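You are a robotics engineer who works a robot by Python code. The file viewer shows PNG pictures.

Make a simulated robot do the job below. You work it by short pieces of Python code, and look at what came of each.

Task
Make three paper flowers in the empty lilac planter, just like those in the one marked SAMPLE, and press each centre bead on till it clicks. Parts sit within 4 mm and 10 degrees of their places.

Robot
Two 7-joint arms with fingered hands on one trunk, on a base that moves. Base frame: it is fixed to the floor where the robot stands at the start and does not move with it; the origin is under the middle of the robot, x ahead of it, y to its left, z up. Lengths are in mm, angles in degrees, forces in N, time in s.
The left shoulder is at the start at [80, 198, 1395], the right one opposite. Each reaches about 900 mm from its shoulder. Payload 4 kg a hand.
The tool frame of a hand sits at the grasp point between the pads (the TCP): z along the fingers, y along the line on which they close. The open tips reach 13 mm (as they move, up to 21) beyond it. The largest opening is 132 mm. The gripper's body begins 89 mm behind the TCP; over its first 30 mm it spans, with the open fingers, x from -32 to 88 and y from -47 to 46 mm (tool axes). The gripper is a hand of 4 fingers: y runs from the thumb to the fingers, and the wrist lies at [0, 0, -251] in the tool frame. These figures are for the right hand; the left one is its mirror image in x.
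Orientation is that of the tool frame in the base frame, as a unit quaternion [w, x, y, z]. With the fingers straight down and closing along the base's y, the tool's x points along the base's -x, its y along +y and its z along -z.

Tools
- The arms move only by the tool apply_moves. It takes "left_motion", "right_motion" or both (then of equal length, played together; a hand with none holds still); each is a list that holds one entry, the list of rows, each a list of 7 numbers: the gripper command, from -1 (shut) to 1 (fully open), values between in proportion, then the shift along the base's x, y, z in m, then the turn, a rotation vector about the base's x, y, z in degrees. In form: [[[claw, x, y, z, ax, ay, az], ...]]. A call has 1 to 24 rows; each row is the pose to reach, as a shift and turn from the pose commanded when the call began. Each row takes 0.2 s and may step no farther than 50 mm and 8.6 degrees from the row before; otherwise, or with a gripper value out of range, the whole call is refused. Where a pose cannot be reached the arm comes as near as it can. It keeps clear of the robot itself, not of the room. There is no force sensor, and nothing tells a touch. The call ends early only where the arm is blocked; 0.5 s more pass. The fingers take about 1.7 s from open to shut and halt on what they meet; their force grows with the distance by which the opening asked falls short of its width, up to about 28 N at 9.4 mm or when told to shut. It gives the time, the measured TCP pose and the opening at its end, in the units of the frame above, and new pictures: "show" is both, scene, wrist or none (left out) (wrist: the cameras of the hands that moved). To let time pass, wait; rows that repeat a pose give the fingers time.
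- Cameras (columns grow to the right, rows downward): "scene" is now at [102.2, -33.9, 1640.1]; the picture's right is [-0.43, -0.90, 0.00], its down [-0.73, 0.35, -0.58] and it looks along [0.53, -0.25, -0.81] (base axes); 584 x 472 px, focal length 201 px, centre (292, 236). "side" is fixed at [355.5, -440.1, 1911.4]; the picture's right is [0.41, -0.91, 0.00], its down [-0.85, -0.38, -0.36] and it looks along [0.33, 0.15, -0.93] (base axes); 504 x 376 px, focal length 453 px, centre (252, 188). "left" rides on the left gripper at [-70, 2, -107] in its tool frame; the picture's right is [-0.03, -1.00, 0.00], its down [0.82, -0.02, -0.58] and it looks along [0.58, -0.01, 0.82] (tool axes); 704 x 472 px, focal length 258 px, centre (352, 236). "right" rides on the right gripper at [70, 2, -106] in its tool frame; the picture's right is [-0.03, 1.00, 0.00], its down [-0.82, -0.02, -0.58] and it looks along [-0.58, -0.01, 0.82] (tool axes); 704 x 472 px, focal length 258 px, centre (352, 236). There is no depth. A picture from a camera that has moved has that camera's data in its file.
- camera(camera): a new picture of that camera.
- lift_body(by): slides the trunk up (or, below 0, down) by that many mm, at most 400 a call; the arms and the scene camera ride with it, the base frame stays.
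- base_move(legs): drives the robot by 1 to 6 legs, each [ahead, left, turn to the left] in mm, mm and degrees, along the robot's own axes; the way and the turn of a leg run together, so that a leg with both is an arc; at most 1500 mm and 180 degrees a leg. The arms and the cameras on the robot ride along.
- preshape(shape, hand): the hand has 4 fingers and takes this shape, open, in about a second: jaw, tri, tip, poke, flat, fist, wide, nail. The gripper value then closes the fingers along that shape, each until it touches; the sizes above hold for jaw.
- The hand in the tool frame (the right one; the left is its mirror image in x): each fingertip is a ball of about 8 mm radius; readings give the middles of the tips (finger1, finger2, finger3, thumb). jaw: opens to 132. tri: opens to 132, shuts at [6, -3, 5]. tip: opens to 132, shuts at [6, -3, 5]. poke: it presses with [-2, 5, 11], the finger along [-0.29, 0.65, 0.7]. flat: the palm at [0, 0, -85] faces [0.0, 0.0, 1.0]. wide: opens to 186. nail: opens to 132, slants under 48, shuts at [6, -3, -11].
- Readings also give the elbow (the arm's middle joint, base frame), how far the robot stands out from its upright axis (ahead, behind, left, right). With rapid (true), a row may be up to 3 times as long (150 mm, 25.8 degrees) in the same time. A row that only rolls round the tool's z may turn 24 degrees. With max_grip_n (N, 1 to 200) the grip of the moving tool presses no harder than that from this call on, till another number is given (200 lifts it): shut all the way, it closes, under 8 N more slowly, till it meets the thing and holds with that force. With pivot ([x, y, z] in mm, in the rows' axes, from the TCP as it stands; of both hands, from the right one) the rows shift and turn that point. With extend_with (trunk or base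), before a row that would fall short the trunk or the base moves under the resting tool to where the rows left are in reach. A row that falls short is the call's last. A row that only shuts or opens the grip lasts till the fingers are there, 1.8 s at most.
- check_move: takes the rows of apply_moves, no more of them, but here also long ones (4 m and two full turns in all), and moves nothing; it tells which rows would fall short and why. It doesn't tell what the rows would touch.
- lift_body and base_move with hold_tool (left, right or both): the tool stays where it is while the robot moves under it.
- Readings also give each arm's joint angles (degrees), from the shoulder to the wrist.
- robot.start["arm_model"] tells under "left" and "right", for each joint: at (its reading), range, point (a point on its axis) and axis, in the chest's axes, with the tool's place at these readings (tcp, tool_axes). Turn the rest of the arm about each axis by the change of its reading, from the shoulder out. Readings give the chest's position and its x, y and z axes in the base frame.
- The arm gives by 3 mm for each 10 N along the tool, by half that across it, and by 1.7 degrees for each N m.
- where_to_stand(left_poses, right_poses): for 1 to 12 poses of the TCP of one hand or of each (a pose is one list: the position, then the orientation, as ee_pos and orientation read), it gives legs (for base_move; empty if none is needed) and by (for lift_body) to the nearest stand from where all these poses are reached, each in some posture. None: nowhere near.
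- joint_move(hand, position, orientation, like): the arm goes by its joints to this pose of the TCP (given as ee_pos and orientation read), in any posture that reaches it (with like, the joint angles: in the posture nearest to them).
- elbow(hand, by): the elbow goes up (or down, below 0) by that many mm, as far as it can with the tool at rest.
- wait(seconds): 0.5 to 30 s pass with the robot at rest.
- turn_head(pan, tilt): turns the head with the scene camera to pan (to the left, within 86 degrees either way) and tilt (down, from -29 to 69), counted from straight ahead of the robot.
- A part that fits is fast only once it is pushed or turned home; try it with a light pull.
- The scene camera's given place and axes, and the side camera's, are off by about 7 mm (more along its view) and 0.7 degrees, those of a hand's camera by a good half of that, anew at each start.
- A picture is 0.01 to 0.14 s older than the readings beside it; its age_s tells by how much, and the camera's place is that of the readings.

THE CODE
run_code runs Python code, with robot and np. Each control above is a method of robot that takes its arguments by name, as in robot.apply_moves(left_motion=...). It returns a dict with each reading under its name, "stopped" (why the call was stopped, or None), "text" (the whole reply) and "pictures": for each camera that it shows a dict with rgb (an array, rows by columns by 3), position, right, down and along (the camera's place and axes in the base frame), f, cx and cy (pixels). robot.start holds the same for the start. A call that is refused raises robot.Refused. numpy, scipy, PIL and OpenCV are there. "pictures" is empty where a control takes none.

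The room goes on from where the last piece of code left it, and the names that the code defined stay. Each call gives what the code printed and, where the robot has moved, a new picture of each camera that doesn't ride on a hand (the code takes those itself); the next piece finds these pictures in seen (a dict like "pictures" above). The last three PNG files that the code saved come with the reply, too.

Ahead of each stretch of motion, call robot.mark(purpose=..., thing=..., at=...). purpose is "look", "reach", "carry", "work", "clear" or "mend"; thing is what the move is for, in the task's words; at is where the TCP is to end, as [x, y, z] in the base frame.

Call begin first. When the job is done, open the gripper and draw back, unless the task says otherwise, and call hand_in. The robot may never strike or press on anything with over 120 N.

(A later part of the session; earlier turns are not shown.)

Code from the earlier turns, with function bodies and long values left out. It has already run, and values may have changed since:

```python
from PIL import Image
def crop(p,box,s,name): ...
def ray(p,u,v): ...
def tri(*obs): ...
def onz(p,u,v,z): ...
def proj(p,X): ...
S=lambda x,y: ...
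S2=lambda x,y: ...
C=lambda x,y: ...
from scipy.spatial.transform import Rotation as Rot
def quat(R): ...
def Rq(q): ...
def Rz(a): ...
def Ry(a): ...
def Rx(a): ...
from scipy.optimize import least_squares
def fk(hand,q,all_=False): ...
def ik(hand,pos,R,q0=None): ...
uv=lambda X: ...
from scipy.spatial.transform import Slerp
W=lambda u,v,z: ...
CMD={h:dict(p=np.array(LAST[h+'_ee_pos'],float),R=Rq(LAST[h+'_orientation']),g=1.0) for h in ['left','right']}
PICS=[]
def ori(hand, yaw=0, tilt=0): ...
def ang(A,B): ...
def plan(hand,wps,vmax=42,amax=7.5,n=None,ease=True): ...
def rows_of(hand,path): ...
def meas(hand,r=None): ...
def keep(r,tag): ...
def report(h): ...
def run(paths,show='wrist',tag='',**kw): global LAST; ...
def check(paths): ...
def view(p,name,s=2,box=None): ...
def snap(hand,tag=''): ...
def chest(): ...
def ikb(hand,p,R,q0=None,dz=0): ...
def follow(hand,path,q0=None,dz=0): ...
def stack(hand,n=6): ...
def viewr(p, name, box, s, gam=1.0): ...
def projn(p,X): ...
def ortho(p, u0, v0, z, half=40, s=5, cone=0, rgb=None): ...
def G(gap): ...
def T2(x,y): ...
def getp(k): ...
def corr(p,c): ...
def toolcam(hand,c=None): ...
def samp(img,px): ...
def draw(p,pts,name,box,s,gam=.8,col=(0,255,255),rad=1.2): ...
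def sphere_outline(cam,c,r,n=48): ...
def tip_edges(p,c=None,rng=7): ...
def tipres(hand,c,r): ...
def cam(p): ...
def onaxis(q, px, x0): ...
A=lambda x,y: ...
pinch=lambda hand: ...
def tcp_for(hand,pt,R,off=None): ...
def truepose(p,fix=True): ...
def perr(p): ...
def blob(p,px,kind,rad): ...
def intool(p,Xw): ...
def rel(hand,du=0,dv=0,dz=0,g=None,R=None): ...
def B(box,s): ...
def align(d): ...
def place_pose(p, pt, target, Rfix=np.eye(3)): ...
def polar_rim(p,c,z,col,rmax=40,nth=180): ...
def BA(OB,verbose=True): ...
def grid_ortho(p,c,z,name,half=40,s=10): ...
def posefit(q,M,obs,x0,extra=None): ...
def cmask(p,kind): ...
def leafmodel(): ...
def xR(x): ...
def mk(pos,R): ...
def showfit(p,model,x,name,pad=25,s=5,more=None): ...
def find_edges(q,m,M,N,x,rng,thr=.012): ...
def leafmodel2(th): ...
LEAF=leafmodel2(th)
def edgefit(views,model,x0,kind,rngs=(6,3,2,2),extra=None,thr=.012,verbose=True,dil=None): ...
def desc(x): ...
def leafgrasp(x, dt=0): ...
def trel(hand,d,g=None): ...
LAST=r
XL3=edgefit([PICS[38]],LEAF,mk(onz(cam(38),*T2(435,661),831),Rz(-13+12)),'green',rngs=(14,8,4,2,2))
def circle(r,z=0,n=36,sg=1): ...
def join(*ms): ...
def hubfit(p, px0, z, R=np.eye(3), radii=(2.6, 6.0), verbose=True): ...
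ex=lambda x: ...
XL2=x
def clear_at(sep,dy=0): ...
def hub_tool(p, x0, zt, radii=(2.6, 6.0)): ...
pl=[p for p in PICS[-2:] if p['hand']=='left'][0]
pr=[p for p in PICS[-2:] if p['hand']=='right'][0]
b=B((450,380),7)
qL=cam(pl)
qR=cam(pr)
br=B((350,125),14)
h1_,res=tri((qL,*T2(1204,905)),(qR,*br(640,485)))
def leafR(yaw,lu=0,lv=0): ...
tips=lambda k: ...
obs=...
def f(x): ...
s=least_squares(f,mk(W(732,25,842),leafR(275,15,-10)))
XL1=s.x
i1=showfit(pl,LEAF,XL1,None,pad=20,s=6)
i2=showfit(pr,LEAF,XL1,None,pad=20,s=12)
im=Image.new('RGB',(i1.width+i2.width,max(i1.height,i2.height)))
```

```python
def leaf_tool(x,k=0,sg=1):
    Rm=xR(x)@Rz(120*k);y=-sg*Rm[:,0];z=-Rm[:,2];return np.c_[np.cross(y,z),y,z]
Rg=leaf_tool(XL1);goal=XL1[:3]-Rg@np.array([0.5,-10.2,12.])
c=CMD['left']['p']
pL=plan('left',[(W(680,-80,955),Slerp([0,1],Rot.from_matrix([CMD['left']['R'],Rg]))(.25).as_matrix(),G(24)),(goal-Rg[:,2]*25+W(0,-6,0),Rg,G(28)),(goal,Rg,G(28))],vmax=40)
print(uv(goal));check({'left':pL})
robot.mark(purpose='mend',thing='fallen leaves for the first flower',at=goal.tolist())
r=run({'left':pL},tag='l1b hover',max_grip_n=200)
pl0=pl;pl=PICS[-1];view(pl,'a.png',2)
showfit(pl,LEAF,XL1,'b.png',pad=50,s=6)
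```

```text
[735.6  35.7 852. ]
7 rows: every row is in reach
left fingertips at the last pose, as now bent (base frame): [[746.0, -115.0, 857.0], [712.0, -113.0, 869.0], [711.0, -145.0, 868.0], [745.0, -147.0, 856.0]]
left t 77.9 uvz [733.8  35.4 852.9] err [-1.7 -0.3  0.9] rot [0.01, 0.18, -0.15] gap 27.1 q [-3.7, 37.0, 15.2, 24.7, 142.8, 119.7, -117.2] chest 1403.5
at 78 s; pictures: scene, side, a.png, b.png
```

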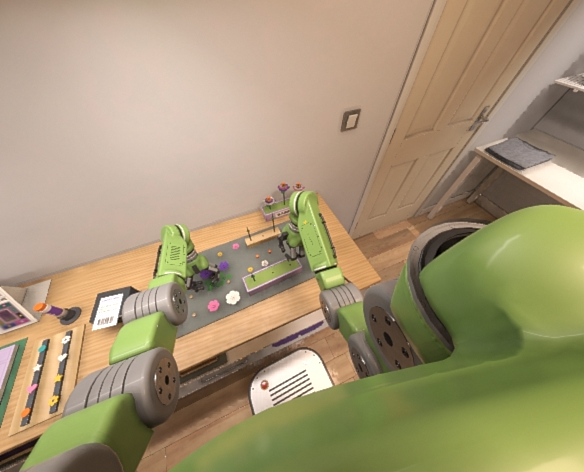

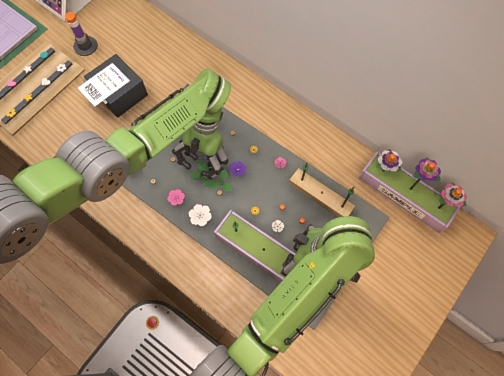

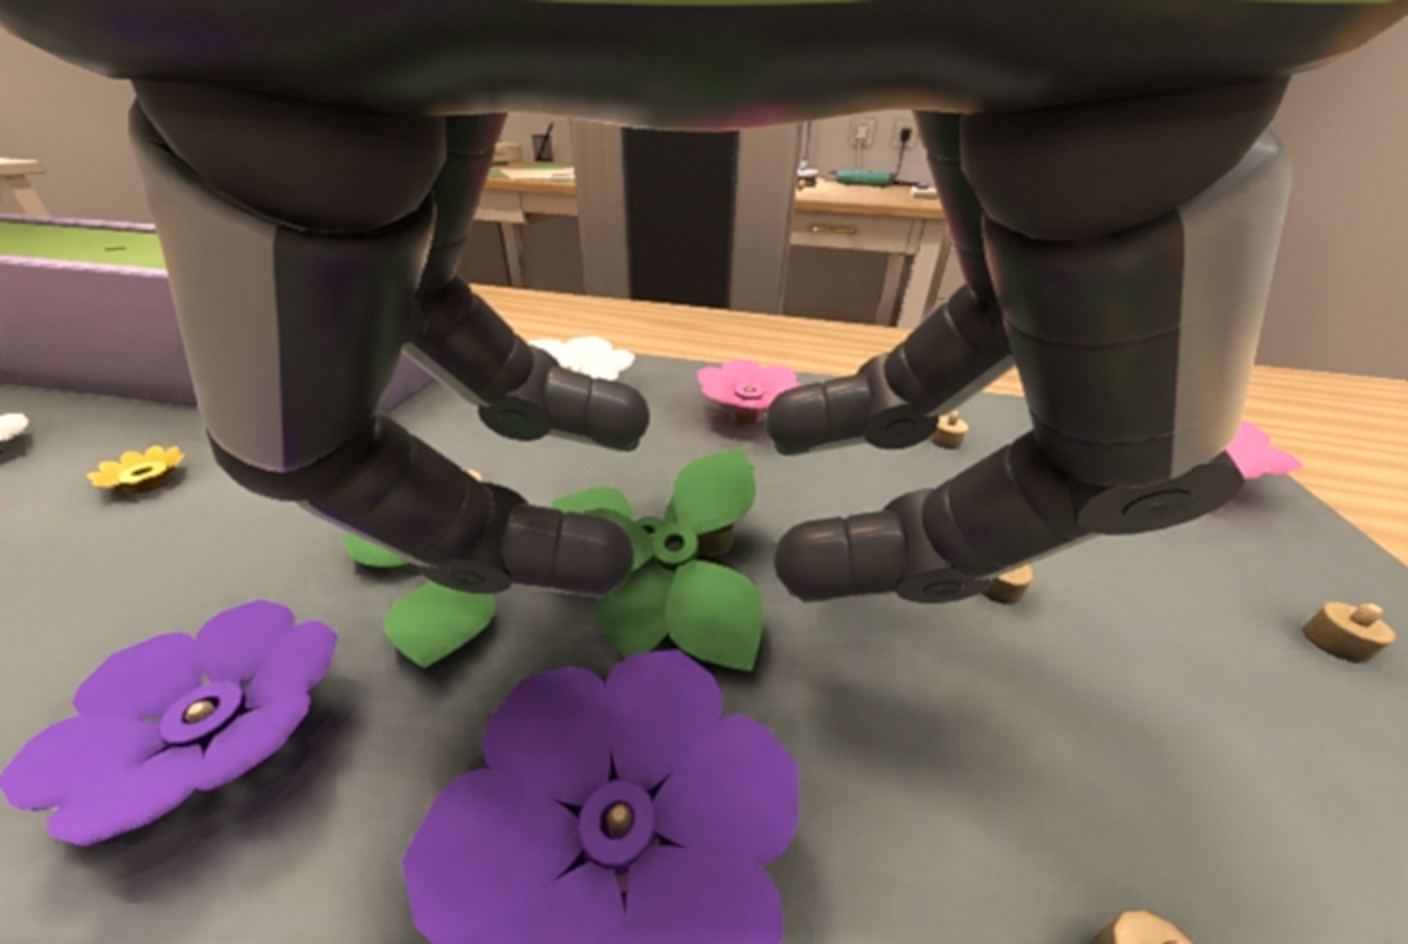

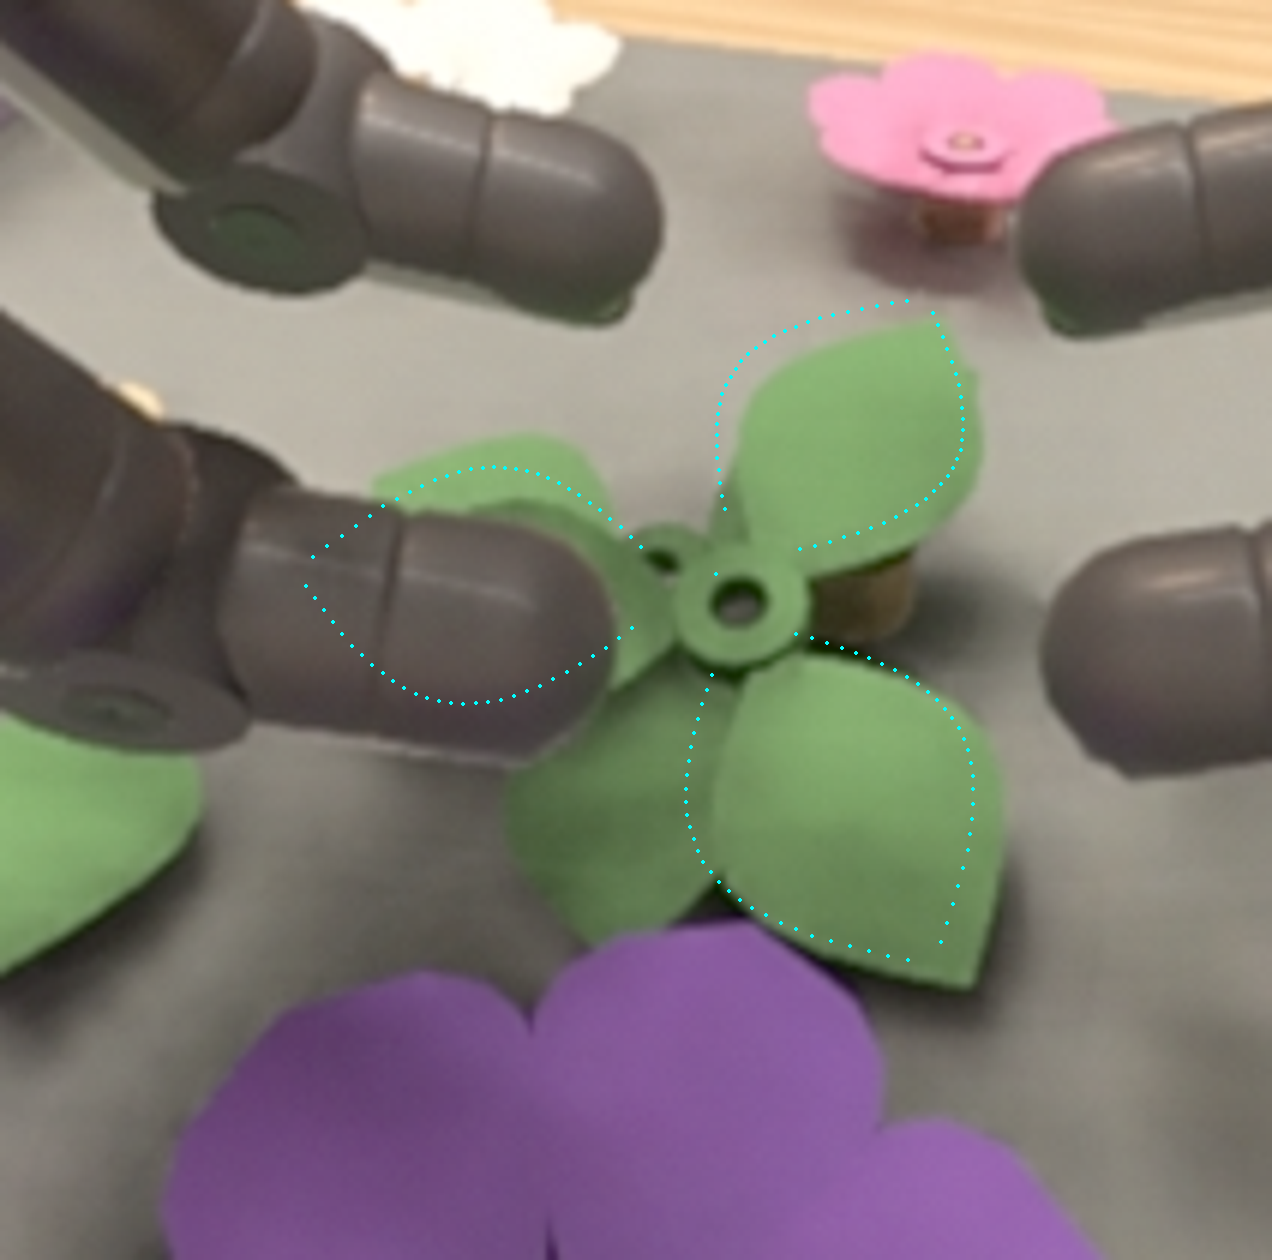

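```python
def shift_to(p,x,px):
    q=cam(p);o,d=ray(q,*px);t=(x[:3]-o)@d;y=x.copy();y[:3]=o+d*t;return y
def tooldesc(p,x,k=0):
    tp,Rt=truepose(p);Rg=leaf_tool(x,k)
    return np.round(Rt.T@(x[:3]-tp),1),np.round(np.degrees(Rot.from_matrix(Rt.T@Rg).as_rotvec()),1)
x1=shift_to(pl,XL1,T2(674,542))
xa=edgefit([pl],LEAF,x1,'green',rngs=(3,2,2));print(tooldesc(pl,xa))
xb=edgefit([pl],join(LEAF,circle(2.6,sg=-1),circle(6)),x1,'rgb',rngs=(3,2,2),thr=.002);print(tooldesc(pl,xb))
xc=edgefit([pl0],LEAF,XL1,'green',rngs=(3,2,2))
xd=edgefit([pl0,pl],LEAF,xb,'green',rngs=(4,3,2,2));print(tooldesc(pl,xd))
showfit(pl,LEAF,xb,'a.png',pad=15,s=9)
pr=snap('right');showfit(pr,LEAF,xb,'b.png',pad=25,s=12)
```

```text
fit n [96] med 0.4 hub [732.9  26.9 837.5] lean u,v [19.4, -3.7] yaw -80.3
(array([-2.6, -7.9, 14.4]), array([-5.7, -1.9, -1.4]))
fit n [226] med 0.39 hub [733.1  27.1 838.3] lean u,v [18.7, -0.6] yaw -79.6
(array([-2.5, -7.8, 13.6]), array([-2.6, -1.9, -1.1]))
fit n [63] med 0.25 hub [733.2  25.9 839.3] lean u,v [19.7, -1.1] yaw -79.8
fit n [63, 98] med 0.36 hub [733.3  27.1 837.7] lean u,v [19.7, -1.8] yaw -79.8
(array([-2.9, -7.8, 14.1]), array([-3.9, -1.3, -1.4]))
at 78 s; pictures: a.png, b.png
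```

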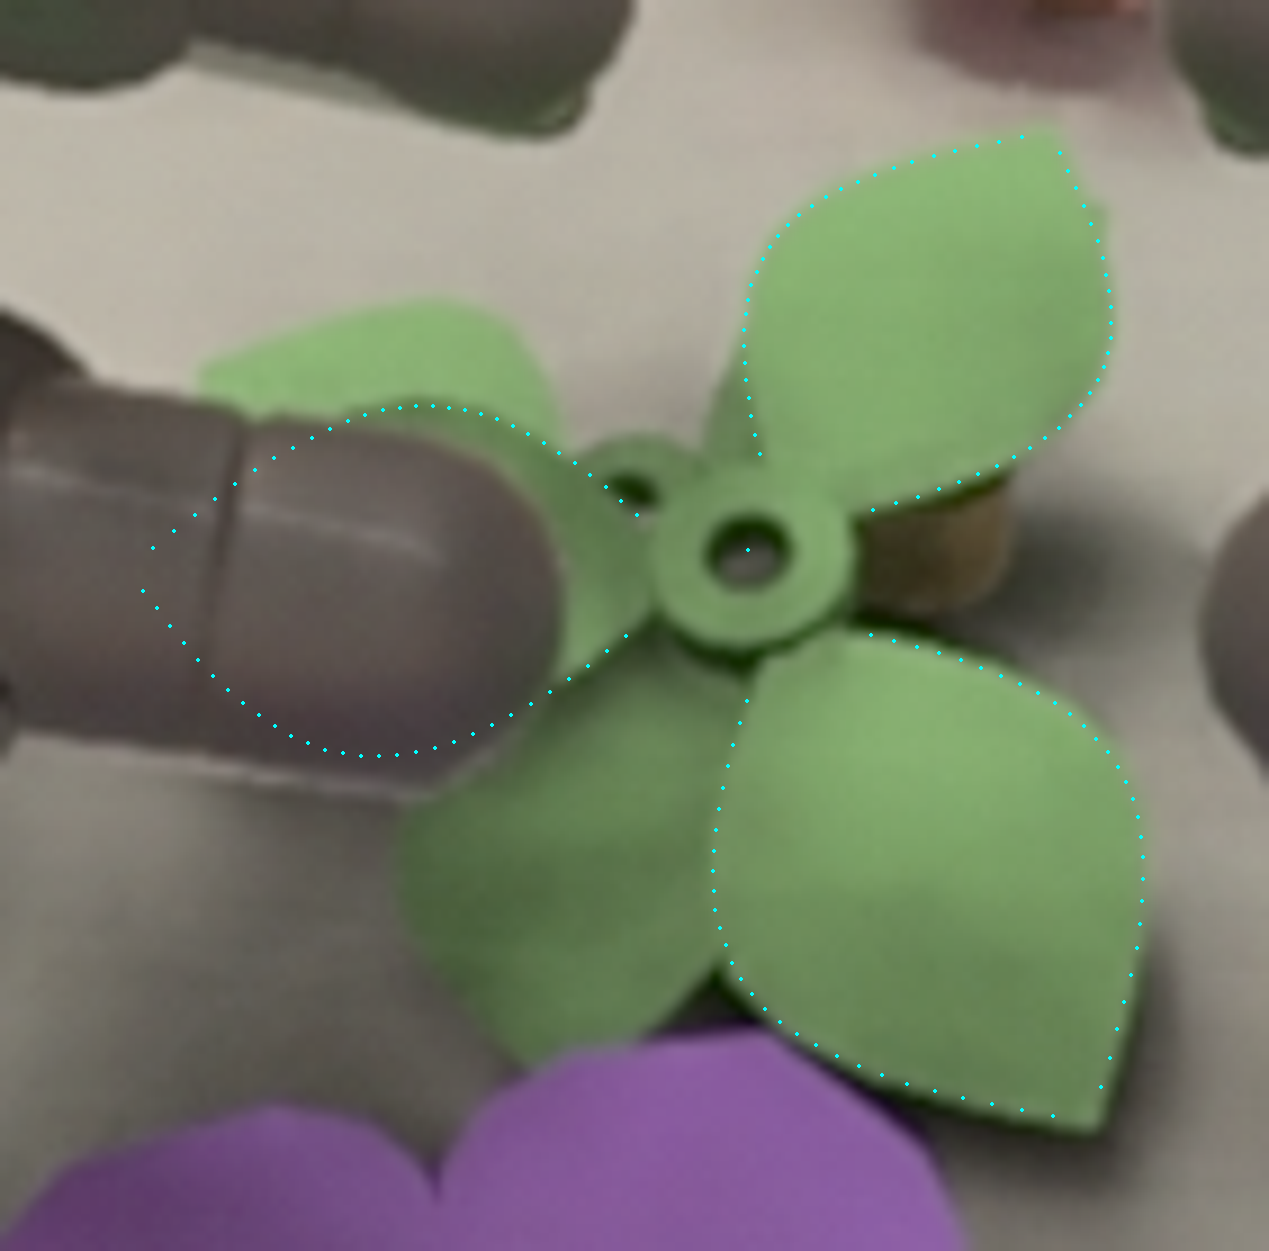

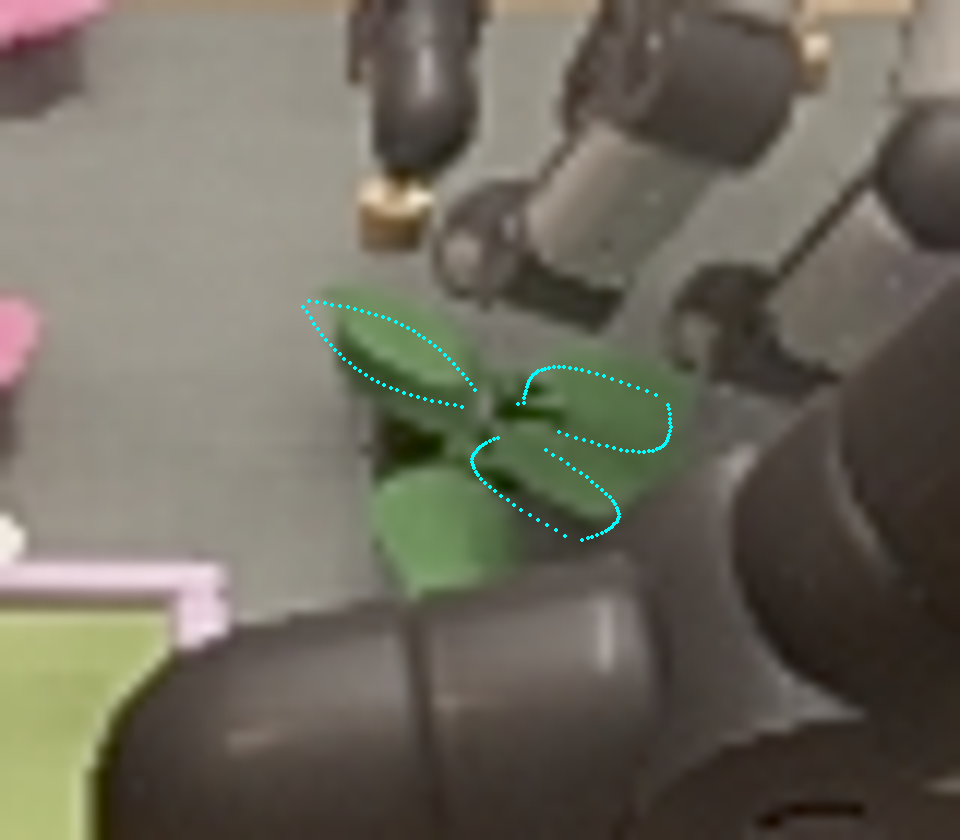

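```python
XL1=(xb+xd)/2
def leaf_inside(P,x,margin=0):
    # P world points -> (inside outline?, height over leaf surface)
    q=(P-x[:3])@xR(x);out=[]
    rr=LEAF[0][:29,0];ww=LEAF[0][:29,1];zz=LEAF[0][:29,2]
    for p in q:
        best=None
        if np.hypot(p[0],p[1])<6+margin: best=p[2]
        for k in range(3):
            a=Rz(-120*k)@p
            if 5<a[0]<36+margin and abs(a[1])<np.interp(a[0],rr,ww)+margin and best is None: best=p[2]-np.interp(a[0],rr,zz)
        out.append(best)
    return out
Rg=leaf_tool(XL1);tg=XL1[:3]-Rg@np.array([0.5,-10.2,-7.])
for sep in(44,32):
  for sx in(-18,18):
    for sy in(-1,1):
        P=np.array([[sx+dx,sy*(sep/2+dy),-11+8.5] for dx in(-8,0,8) for dy in(-6,0,6)])@Rg.T+tg
        hs=[h for h in leaf_inside(P,XL2,1) if h is not None]
        print(sep,sx,sy,'over mat',round(P[:,2].min()-827,1),'over l2',round(min(hs),1) if hs else None, 'peg dist',round(np.linalg.norm((P-W(718.3,34.7,0))[:,:2],axis=1).min(),1))
print(uv(tg))
```

```text
44 -18 -1 over mat -3.2 over l2 1.3 peg dist 26.6
44 -18 1 over mat 0.5 over l2 None peg dist 27.4
44 18 -1 over mat 8.3 over l2 3.6 peg dist 16.1
44 18 1 over mat 12.0 over l2 0.5 peg dist 16.3
32 -18 -1 over mat -2.7 over l2 1.3 peg dist 23.7
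32 -18 1 over mat -0.0 over l2 None peg dist 24.2
32 18 -1 over mat 8.8 over l2 3.6 peg dist 10.3
32 18 1 over mat 11.4 over l2 0.5 peg dist 10.5
[729.5  37.3 832.1]
at 78 s; pictures: none, as the robot has not moved
```

```python
px=projn(cam(pl),LEAF[0]@xR(XL2).T+XL2[:3])
def crop_box(p,model,x,pad):
    px=projn(cam(p),model[0]@xR(x).T+x[:3]);px2=np.vstack([px,projn(cam(p),x[None,:3])])
    lo=np.array([704,472])-px2.max(0)-pad;hi=np.array([704,472])-px2.min(0)+pad;return (int(lo[0]),int(lo[1]),int(hi[0]),int(hi[1]))
bb=B(crop_box(pl,LEAF,xb,15),9);q1=cam(pl)
# offset of this picture's pose against the earlier one, from the top set
obs=[(q1,np.zeros(3),bb(632,492)),(q1,tips(1),bb(1104,203)),(q1,tips(2),bb(198,372)),(qL,np.zeros(3),b(890,412)),(qL,tips(2),b(474,256)),(qR,tips(0),br(845,572))]
s=least_squares(f,XL2);print(desc(s.x),np.round(s.fun,1));x2=s.x
i1=showfit(pl,LEAF,x2,None,pad=20,s=6);i2=showfit(pl0,LEAF,x2,None,pad=20,s=6)
im=Image.new('RGB',(i1.width+i2.width,max(i1.height,i2.height)));im.paste(i1,(0,0));im.paste(i2,(i1.width,0));im.save('a.png')
def leaf_tool1(x,k,hand='left'):
    # camera looks along leaf k, outward
    Rm=xR(x)@Rz(120*k);z=-Rm[:,2];xa=Rm[:,0]*(1 if hand=='left' else -1);return np.c_[xa,np.cross(z,xa),z]
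Rg=leaf_tool1(XL1,2)
for r0 in(18,21,24):
  tg=XL1[:3]-Rg@np.array([-18-r0,0,-7.])
  for sep in(42,32):
    for sy in(-1,1):
        P=np.array([[-18+dx,sy*(sep/2+dy),-11+8.5] for dx in(-8,-4,0,4,8) for dy in(-6,-3,0,6)])@Rg.T+tg
        hs=[h for h in leaf_inside(P,x2,1) if h is not None]
        print(r0,sep,sy,uv(P.mean(0)),'over mat',round(P[:,2].min()-827,1),'over l2',round(min(hs),1) if hs else None, 'peg dist',round(np.linalg.norm((P-W(718.3,34.7,0))[:,:2],axis=1).min(),1))
```

```text
hub [725.6  17.5 834.7] lean u,v [11.9, -11.5] yaw 14.8 [ 0.5  0.6 -0.3 -0.3 -0.2 -0.2 -0.8  0.6  0.5 -0.5 -0.  -1.1]
18 42 -1 [709.4  13.8 841.2] over mat 11.2 over l2 5.1 peg dist 17.5
18 42 1 [721.9  52.1 837.7] over mat 7.6 over l2 None peg dist 12.5
18 32 -1 [710.9  18.5 840.8] over mat 10.8 over l2 3.8 peg dist 12.6
18 32 1 [720.4  47.4 838.1] over mat 8.0 over l2 None peg dist 7.6
21 42 -1 [706.7  14.7 842.2] over mat 12.2 over l2 None peg dist 17.5
21 42 1 [719.2  53.1 838.6] over mat 8.5 over l2 None peg dist 12.5
21 32 -1 [708.3  19.5 841.7] over mat 11.7 over l2 3.8 peg dist 12.5
21 32 1 [717.7  48.3 839.1] over mat 9.0 over l2 None peg dist 7.5
24 42 -1 [704.   15.7 843.1] over mat 13.1 over l2 None peg dist 17.5
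24 42 1 [716.6  54.  839.6] over mat 9.5 over l2 None peg dist 12.4
24 32 -1 [705.6  20.4 842.7] over mat 12.7 over l2 3.8 peg dist 12.5
24 32 1 [715.   49.3 840. ] over mat 9.9 over l2 -0.7 peg dist 7.4
at 78 s; pictures: a.png
```

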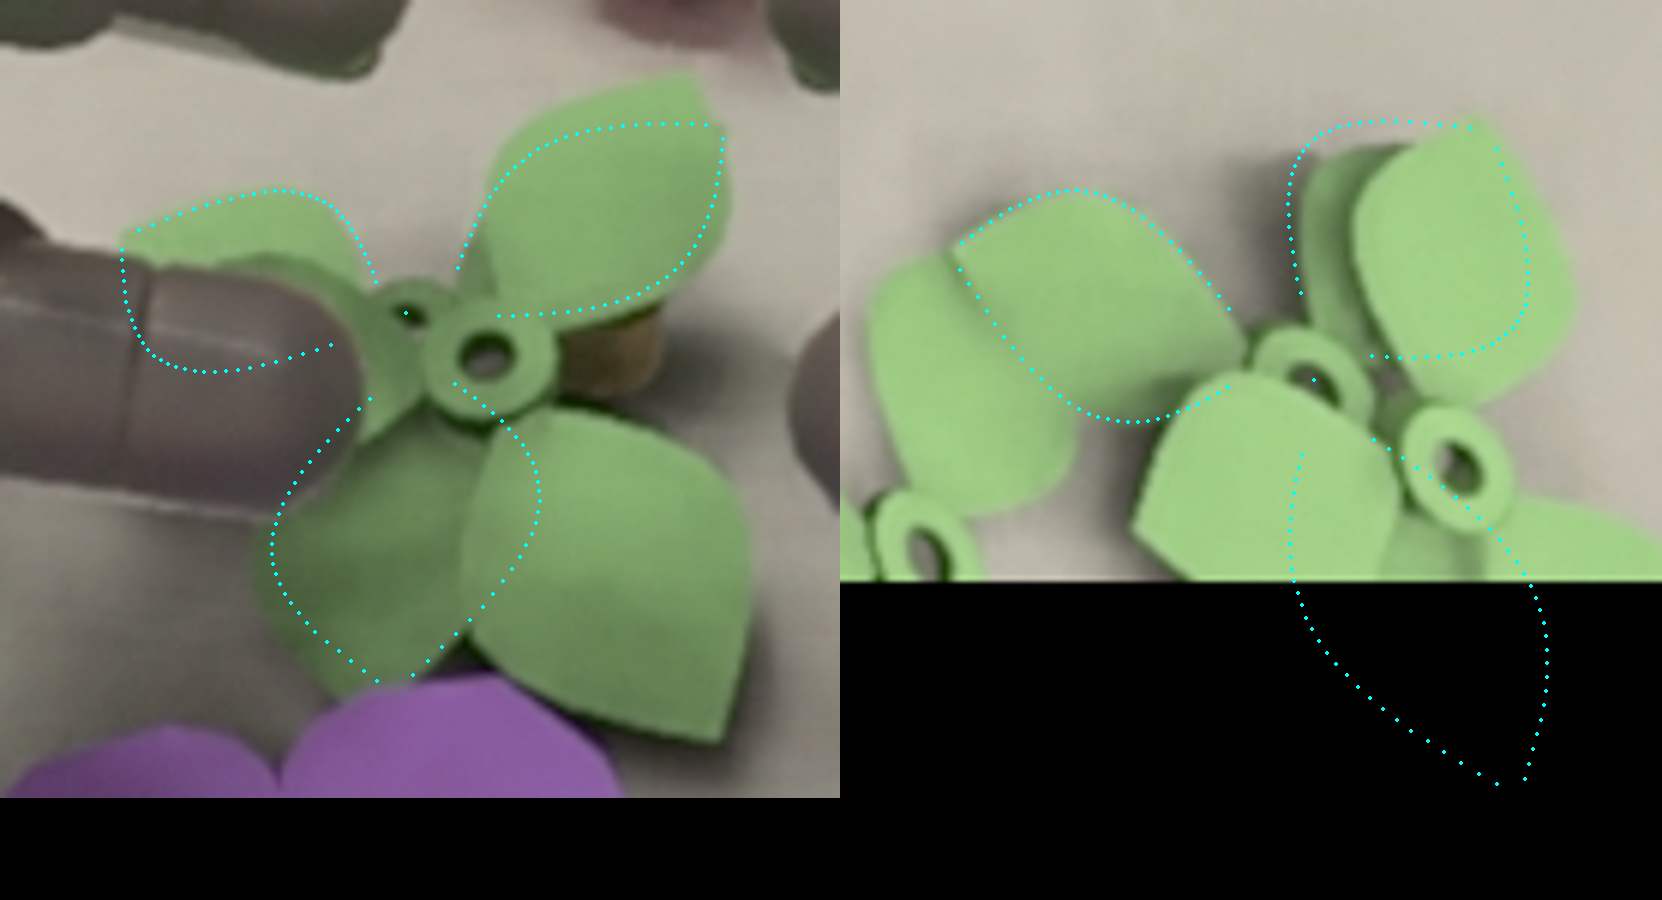

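```python
def cmd_for(p,Rg,pt,pt_tool):
    # command pose so that the true tool frame is Rg with the world point pt at pt_tool, using picture p's own pose as the reference
    tp,Rt=truepose(p);return p['cp']+(pt-Rg@np.array(pt_tool,float)-tp),Rg@Rt.T@p['cR']
Rg=leaf_tool1(XL1,2)
pg,Rc=cmd_for(pl,Rg,XL1[:3],(-38,0,3))
pL=plan('left',[((CMD['left']['p']+pg)/2+[0,0,3],Slerp([0,1],Rot.from_matrix([CMD['left']['R'],Rc]))(.6).as_matrix(),G(28)),(pg,Rc,G(28))],vmax=15)
print(uv(pg),len(pL));check({'left':pL})
robot.mark(purpose='mend',thing='fallen leaves for the first flower',at=(pg+Rc[:,2]*11).tolist())
r=run({'left':pL},tag='l1b hover2')
pl1=pl;pl=PICS[-1]
LEAF2=join(LEAF,circle(2.6,sg=-1),circle(6))
xb=edgefit([pl],LEAF2,XL1,'rgb',rngs=(5,3,2,2),thr=.002)
def tooldesc1(p,x,k):
    tp,Rt=truepose(p);Rg=leaf_tool1(x,k,p['hand'])
    return np.round(Rt.T@(x[:3]-tp),1),np.round(np.degrees(Rot.from_matrix(Rt.T@Rg).as_rotvec()),1)
print(tooldesc1(pl,xb,2));showfit(pl,LEAF,xb,'a.png',pad=30,s=6)
```

```text
[701.7  40.  852.8] 5
5 rows: every row is in reach
left fingertips at the last pose, as now bent (base frame): [[722.0, -109.0, 856.0], [693.0, -91.0, 867.0], [670.0, -128.0, 871.0], [700.0, -147.0, 859.0]]
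left t 79.3 uvz [701.3  39.8 852. ] err [-0.4 -0.2 -0.8] rot [0.01, -0.18, 0.08] gap 27.1 q [-5.1, 19.2, 33.8, 28.6, 136.5, 125.3, -148.1] chest 1403.5
fit n [232] med 0.4 hub [734.7  28.6 840.7] lean u,v [17.5, -0.5] yaw -79.7
(array([-37.3,   0. ,   0.4]), array([-0.1, -1.6,  0.5]))
at 79 s; pictures: scene, side, a.png
```

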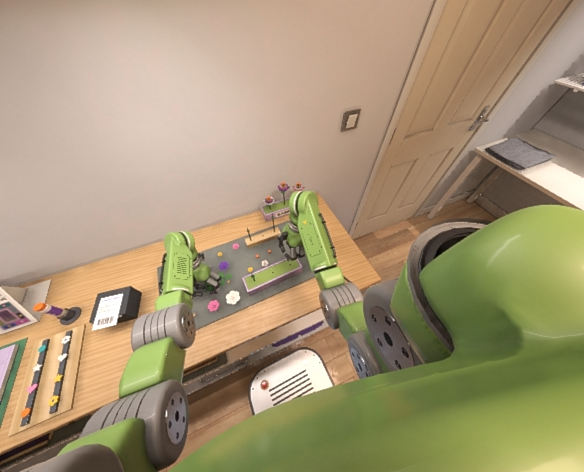

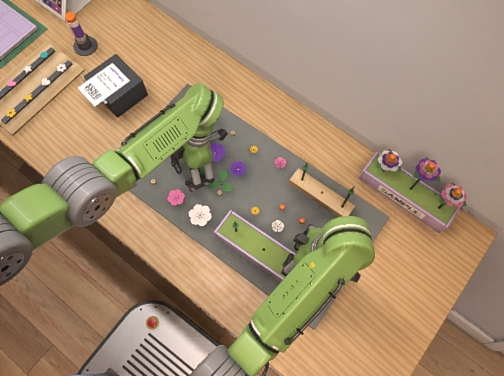

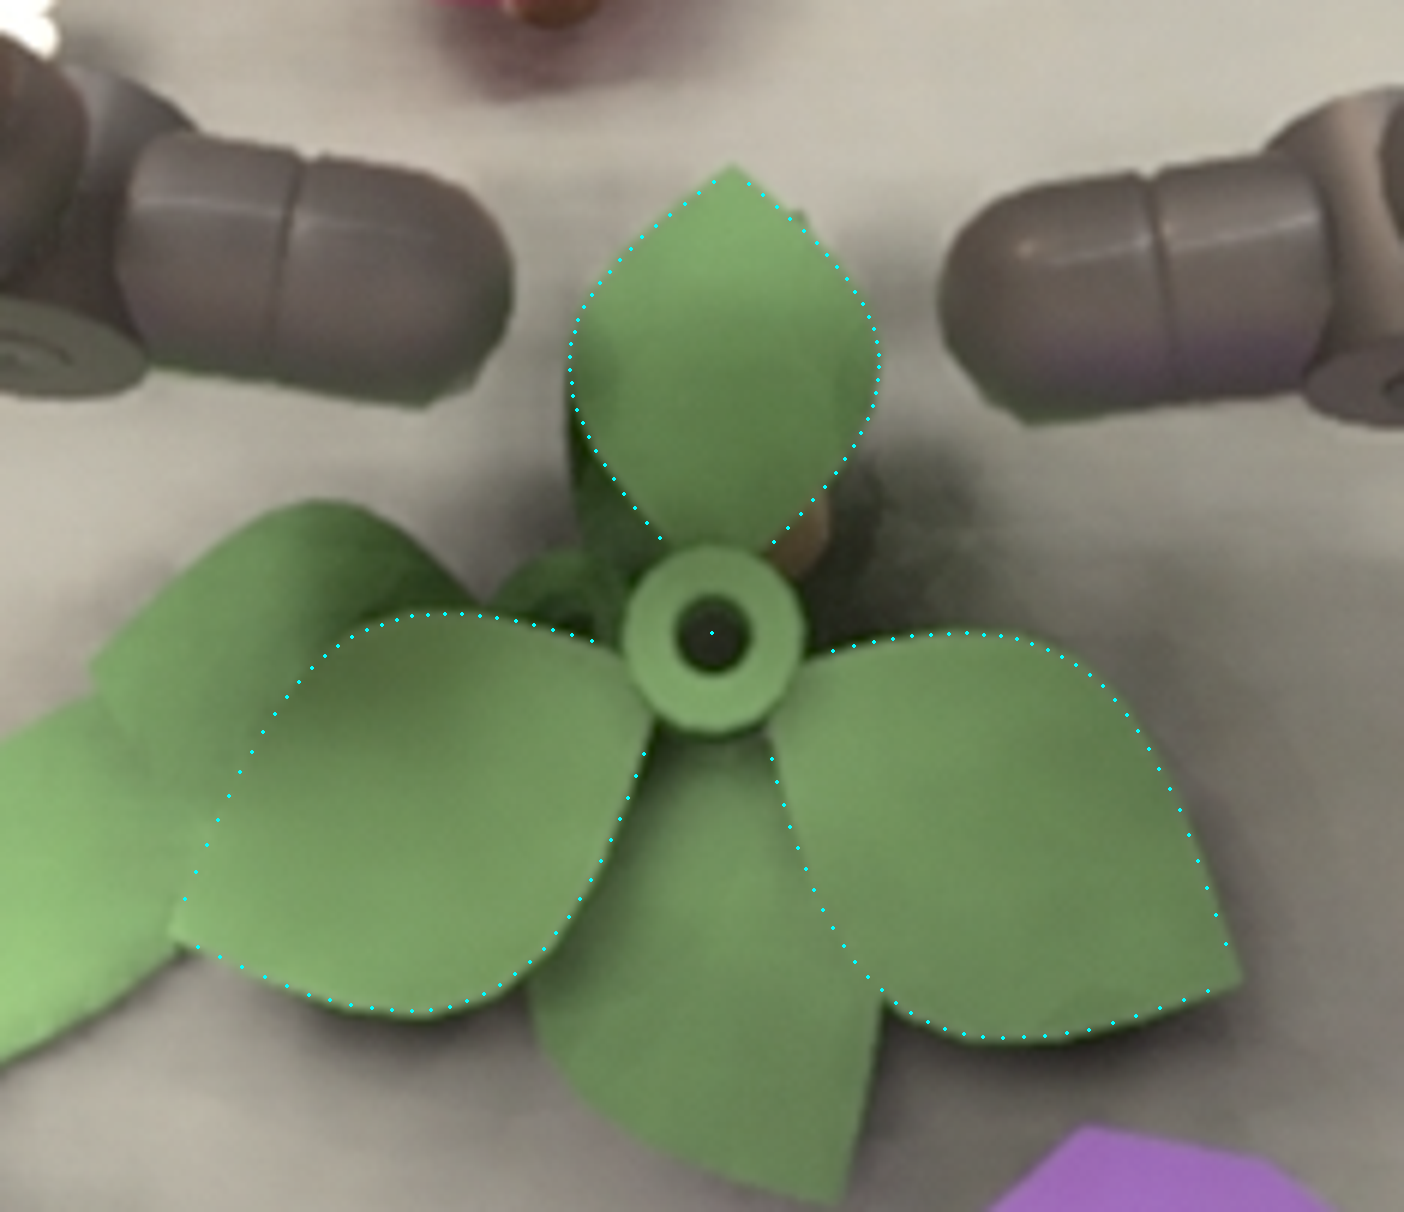

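```python
xa=edgefit([pl],LEAF,xb,'green',rngs=(2,2));print(tooldesc1(pl,xa,2))
def edge_pts(p,x,k):
    Rm=xR(x)@Rz(120*k);return np.array([intool(p,x[:3]+Rm@np.array([20.5,s_*11.4,-2.05])) for s_ in(-1,1)])
ea,eb=edge_pts(pl,xa,2),edge_pts(pl,xb,2);print(np.round(ea,1),np.round(eb,1))
e=(ea.mean(0)+eb.mean(0))/2;d=e-np.array([-18,0,-6.2]);print(d)
path=[trel('left',d*.6,G(27)),trel('left',d,G(25))]
r=run({'left':path},tag='l1b down')
pl=PICS[-1]
xb=edgefit([pl],LEAF2,xb,'rgb',rngs=(5,3,2,2),thr=.002);xa=edgefit([pl],LEAF,xb,'green',rngs=(2,2))
print(np.round(edge_pts(pl,xa,2),1),np.round(edge_pts(pl,xb,2),1));showfit(pl,LEAF,xb,'a.png',pad=25,s=5)
```

```text
fit n [113] med 0.3 hub [734.7  27.7 840.3] lean u,v [15.5, -10.6] yaw -82.8
(array([-37.7,  -0.7,   0.7]), array([-10.2,   0.1,   0.8]))
[[-17.4  11.1   0.7]
 [-17.1 -11.3   4.7]] [[-16.9  11.6   3. ]
 [-16.7 -11.2   3.1]]
[1.  0.1 9.1]
left t 80.2 uvz [697.9  40.6 844.9] err [0.  0.1 0.3] rot [0.04, -0.08, 0.09] gap 24.8 q [-4.9, 18.9, 32.8, 29.0, 137.3, 123.9, -147.4] chest 1401.8
fit n [243] med 0.33 hub [733.   29.1 839.3] lean u,v [17.7, 0.0] yaw -79.5
fit n [108] med 0.31 hub [733.1  28.1 839.4] lean u,v [14.7, -9.9] yaw -82.4
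[[-18.2  10.2  -8.9]
 [-18.  -12.2  -5. ]] [[-17.8  10.8  -6.5]
 [-17.7 -12.   -6.7]]
at 80 s; pictures: scene, side, a.png
```

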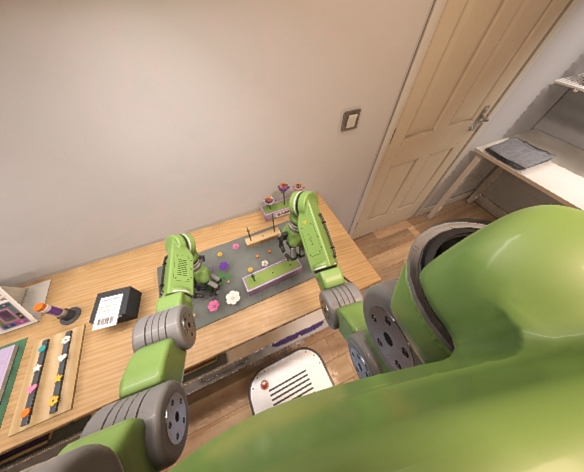

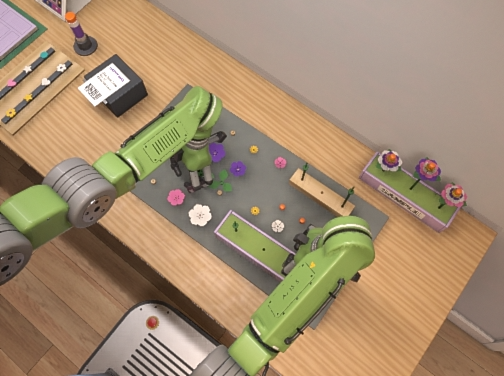

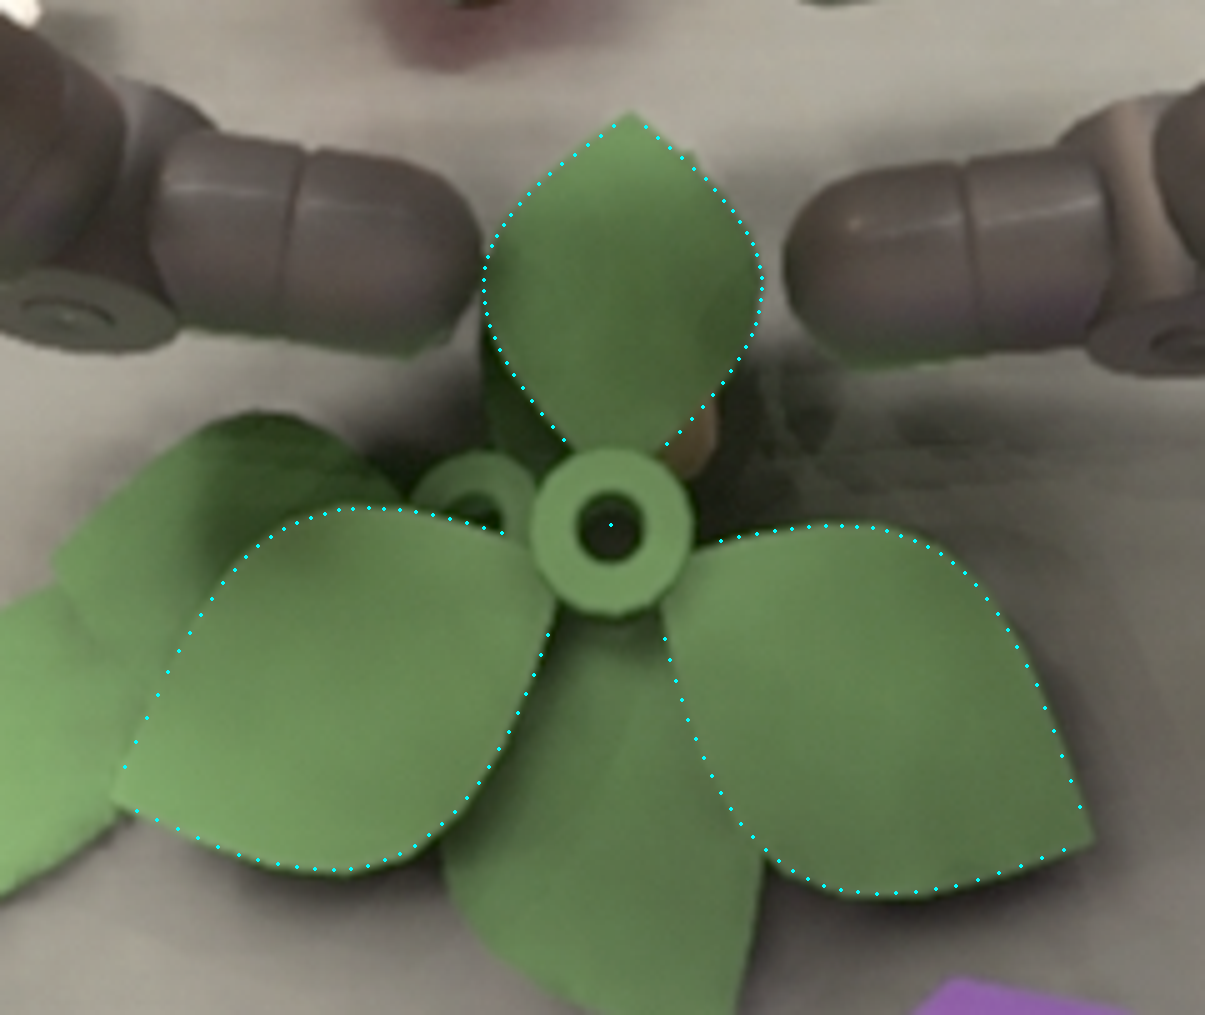

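```python
path=[trel('left',(0,-0.6,-0.5),G(20)),trel('left',(0,-0.6,-0.5),G(8))]
r=run({'left':path},tag='l1b close',max_grip_n=1.8)
pl=PICS[-1]
xb=edgefit([pl],LEAF2,xb,'rgb',rngs=(5,3,2,2),thr=.002)
print(tooldesc1(pl,xb,2),np.round(edge_pts(pl,xb,2),1),LAST['left_fingertips']);showfit(pl,LEAF,xb,'a.png',pad=25,s=5)
```

```text
left t 81.5 uvz [697.8  40.1 845.1] err [-0.1  0.1  0. ] rot [0.01, -0.18, 0.08] gap 14.3 q [-5.0, 18.8, 32.9, 29.0, 137.3, 123.9, -147.4] chest 1401.8
fit n [128] med 0.7 hub [731.2  28.7 835.6] lean u,v [21.7, -8.7] yaw -87.0
(array([-37.8,  -0.7,  -4.9]), array([-6.3,  5.5,  4.9])) [[-18.3  12.5  -6.1]
 [-16.3 -10.1  -3.7]] [[-18.2, 13.9, -11.3], [18.1, 13.0, -11.5], [18.0, -12.4, -10.1], [-18.5, -15.2, -10.5]]
at 82 s; pictures: scene, side, a.png
```

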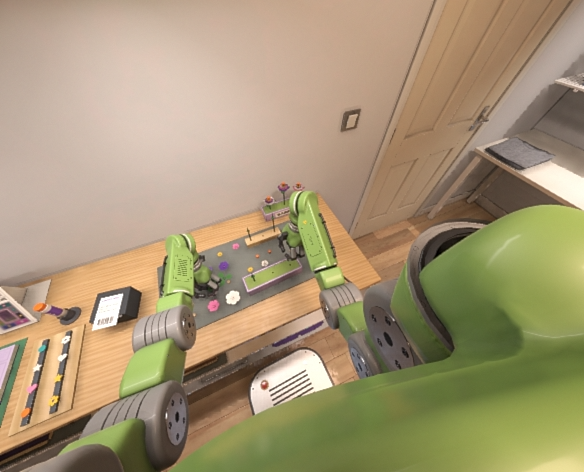

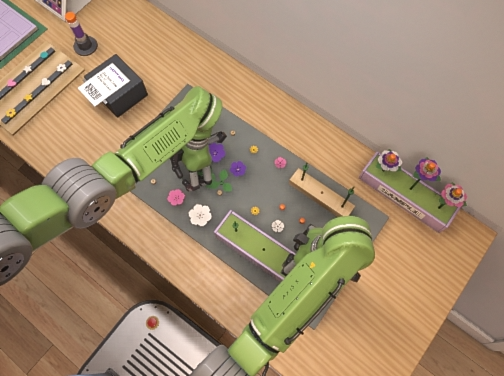

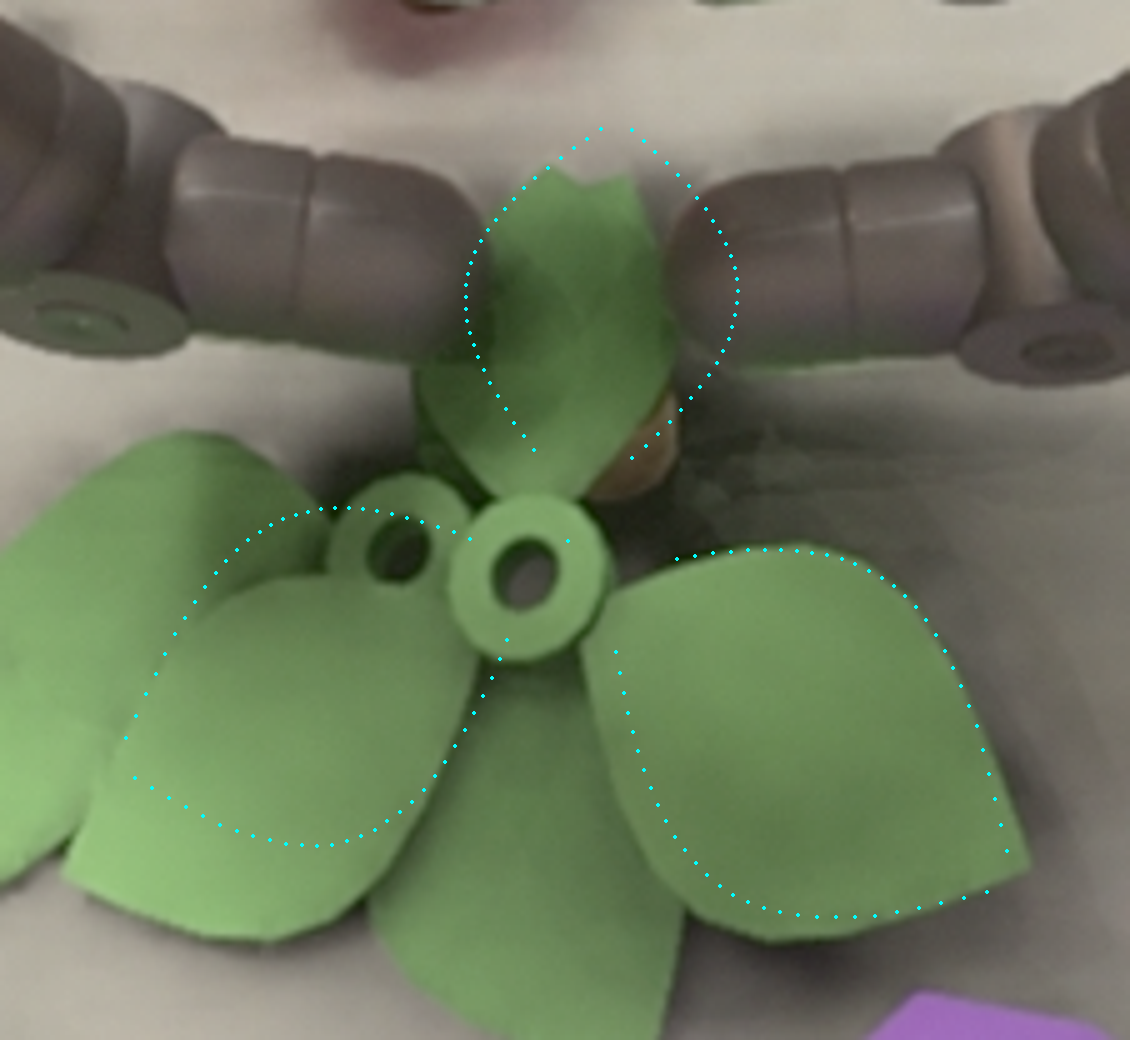

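```python
bb=B(crop_box(pl,LEAF,xb,25),5);q1=cam(pl)
obs=[(q1,np.zeros(3),bb(526,573)),(q1,tips(2),bb(553,170)),(q1,tips(0),bb(62,877)),(q1,tips(1),bb(1030,868))]
s=least_squares(f,xb);print(desc(s.x),np.round(s.fun,1));x1=s.x
xn=edgefit([pl],LEAF2,x1,'rgb',rngs=(3,2,2),thr=.002)
print(tooldesc1(pl,xn,2),np.round(edge_pts(pl,xn,2),1))
qt=toolcam('left');tp,Rt=truepose(pl)
showfit(pl,LEAF,xn,'a.png',pad=25,s=5)
viewr(pl,'b.png',(270,180,440,330),9,.5)
pr=snap('right');viewr(pr,'c.png',(340,110,440,190),14,.6)
```

```text
hub [733.8  25.1 837.5] lean u,v [9.9, -10.2] yaw -80.3 [ 0.   0.   0.2 -0.1 -0.1  0.1 -0.1 -0.1]
fit n [225] med 0.4 hub [733.9  24.9 837.9] lean u,v [9.6, -11.7] yaw -80.6
(array([-40.8,  -3.7,  -8. ]), array([-13.2,  -5.3,  -1. ])) [[-20.2   7.8  -6.7]
 [-20.8 -14.4  -1.5]]
at 82 s; pictures: a.png, b.png, c.png
```

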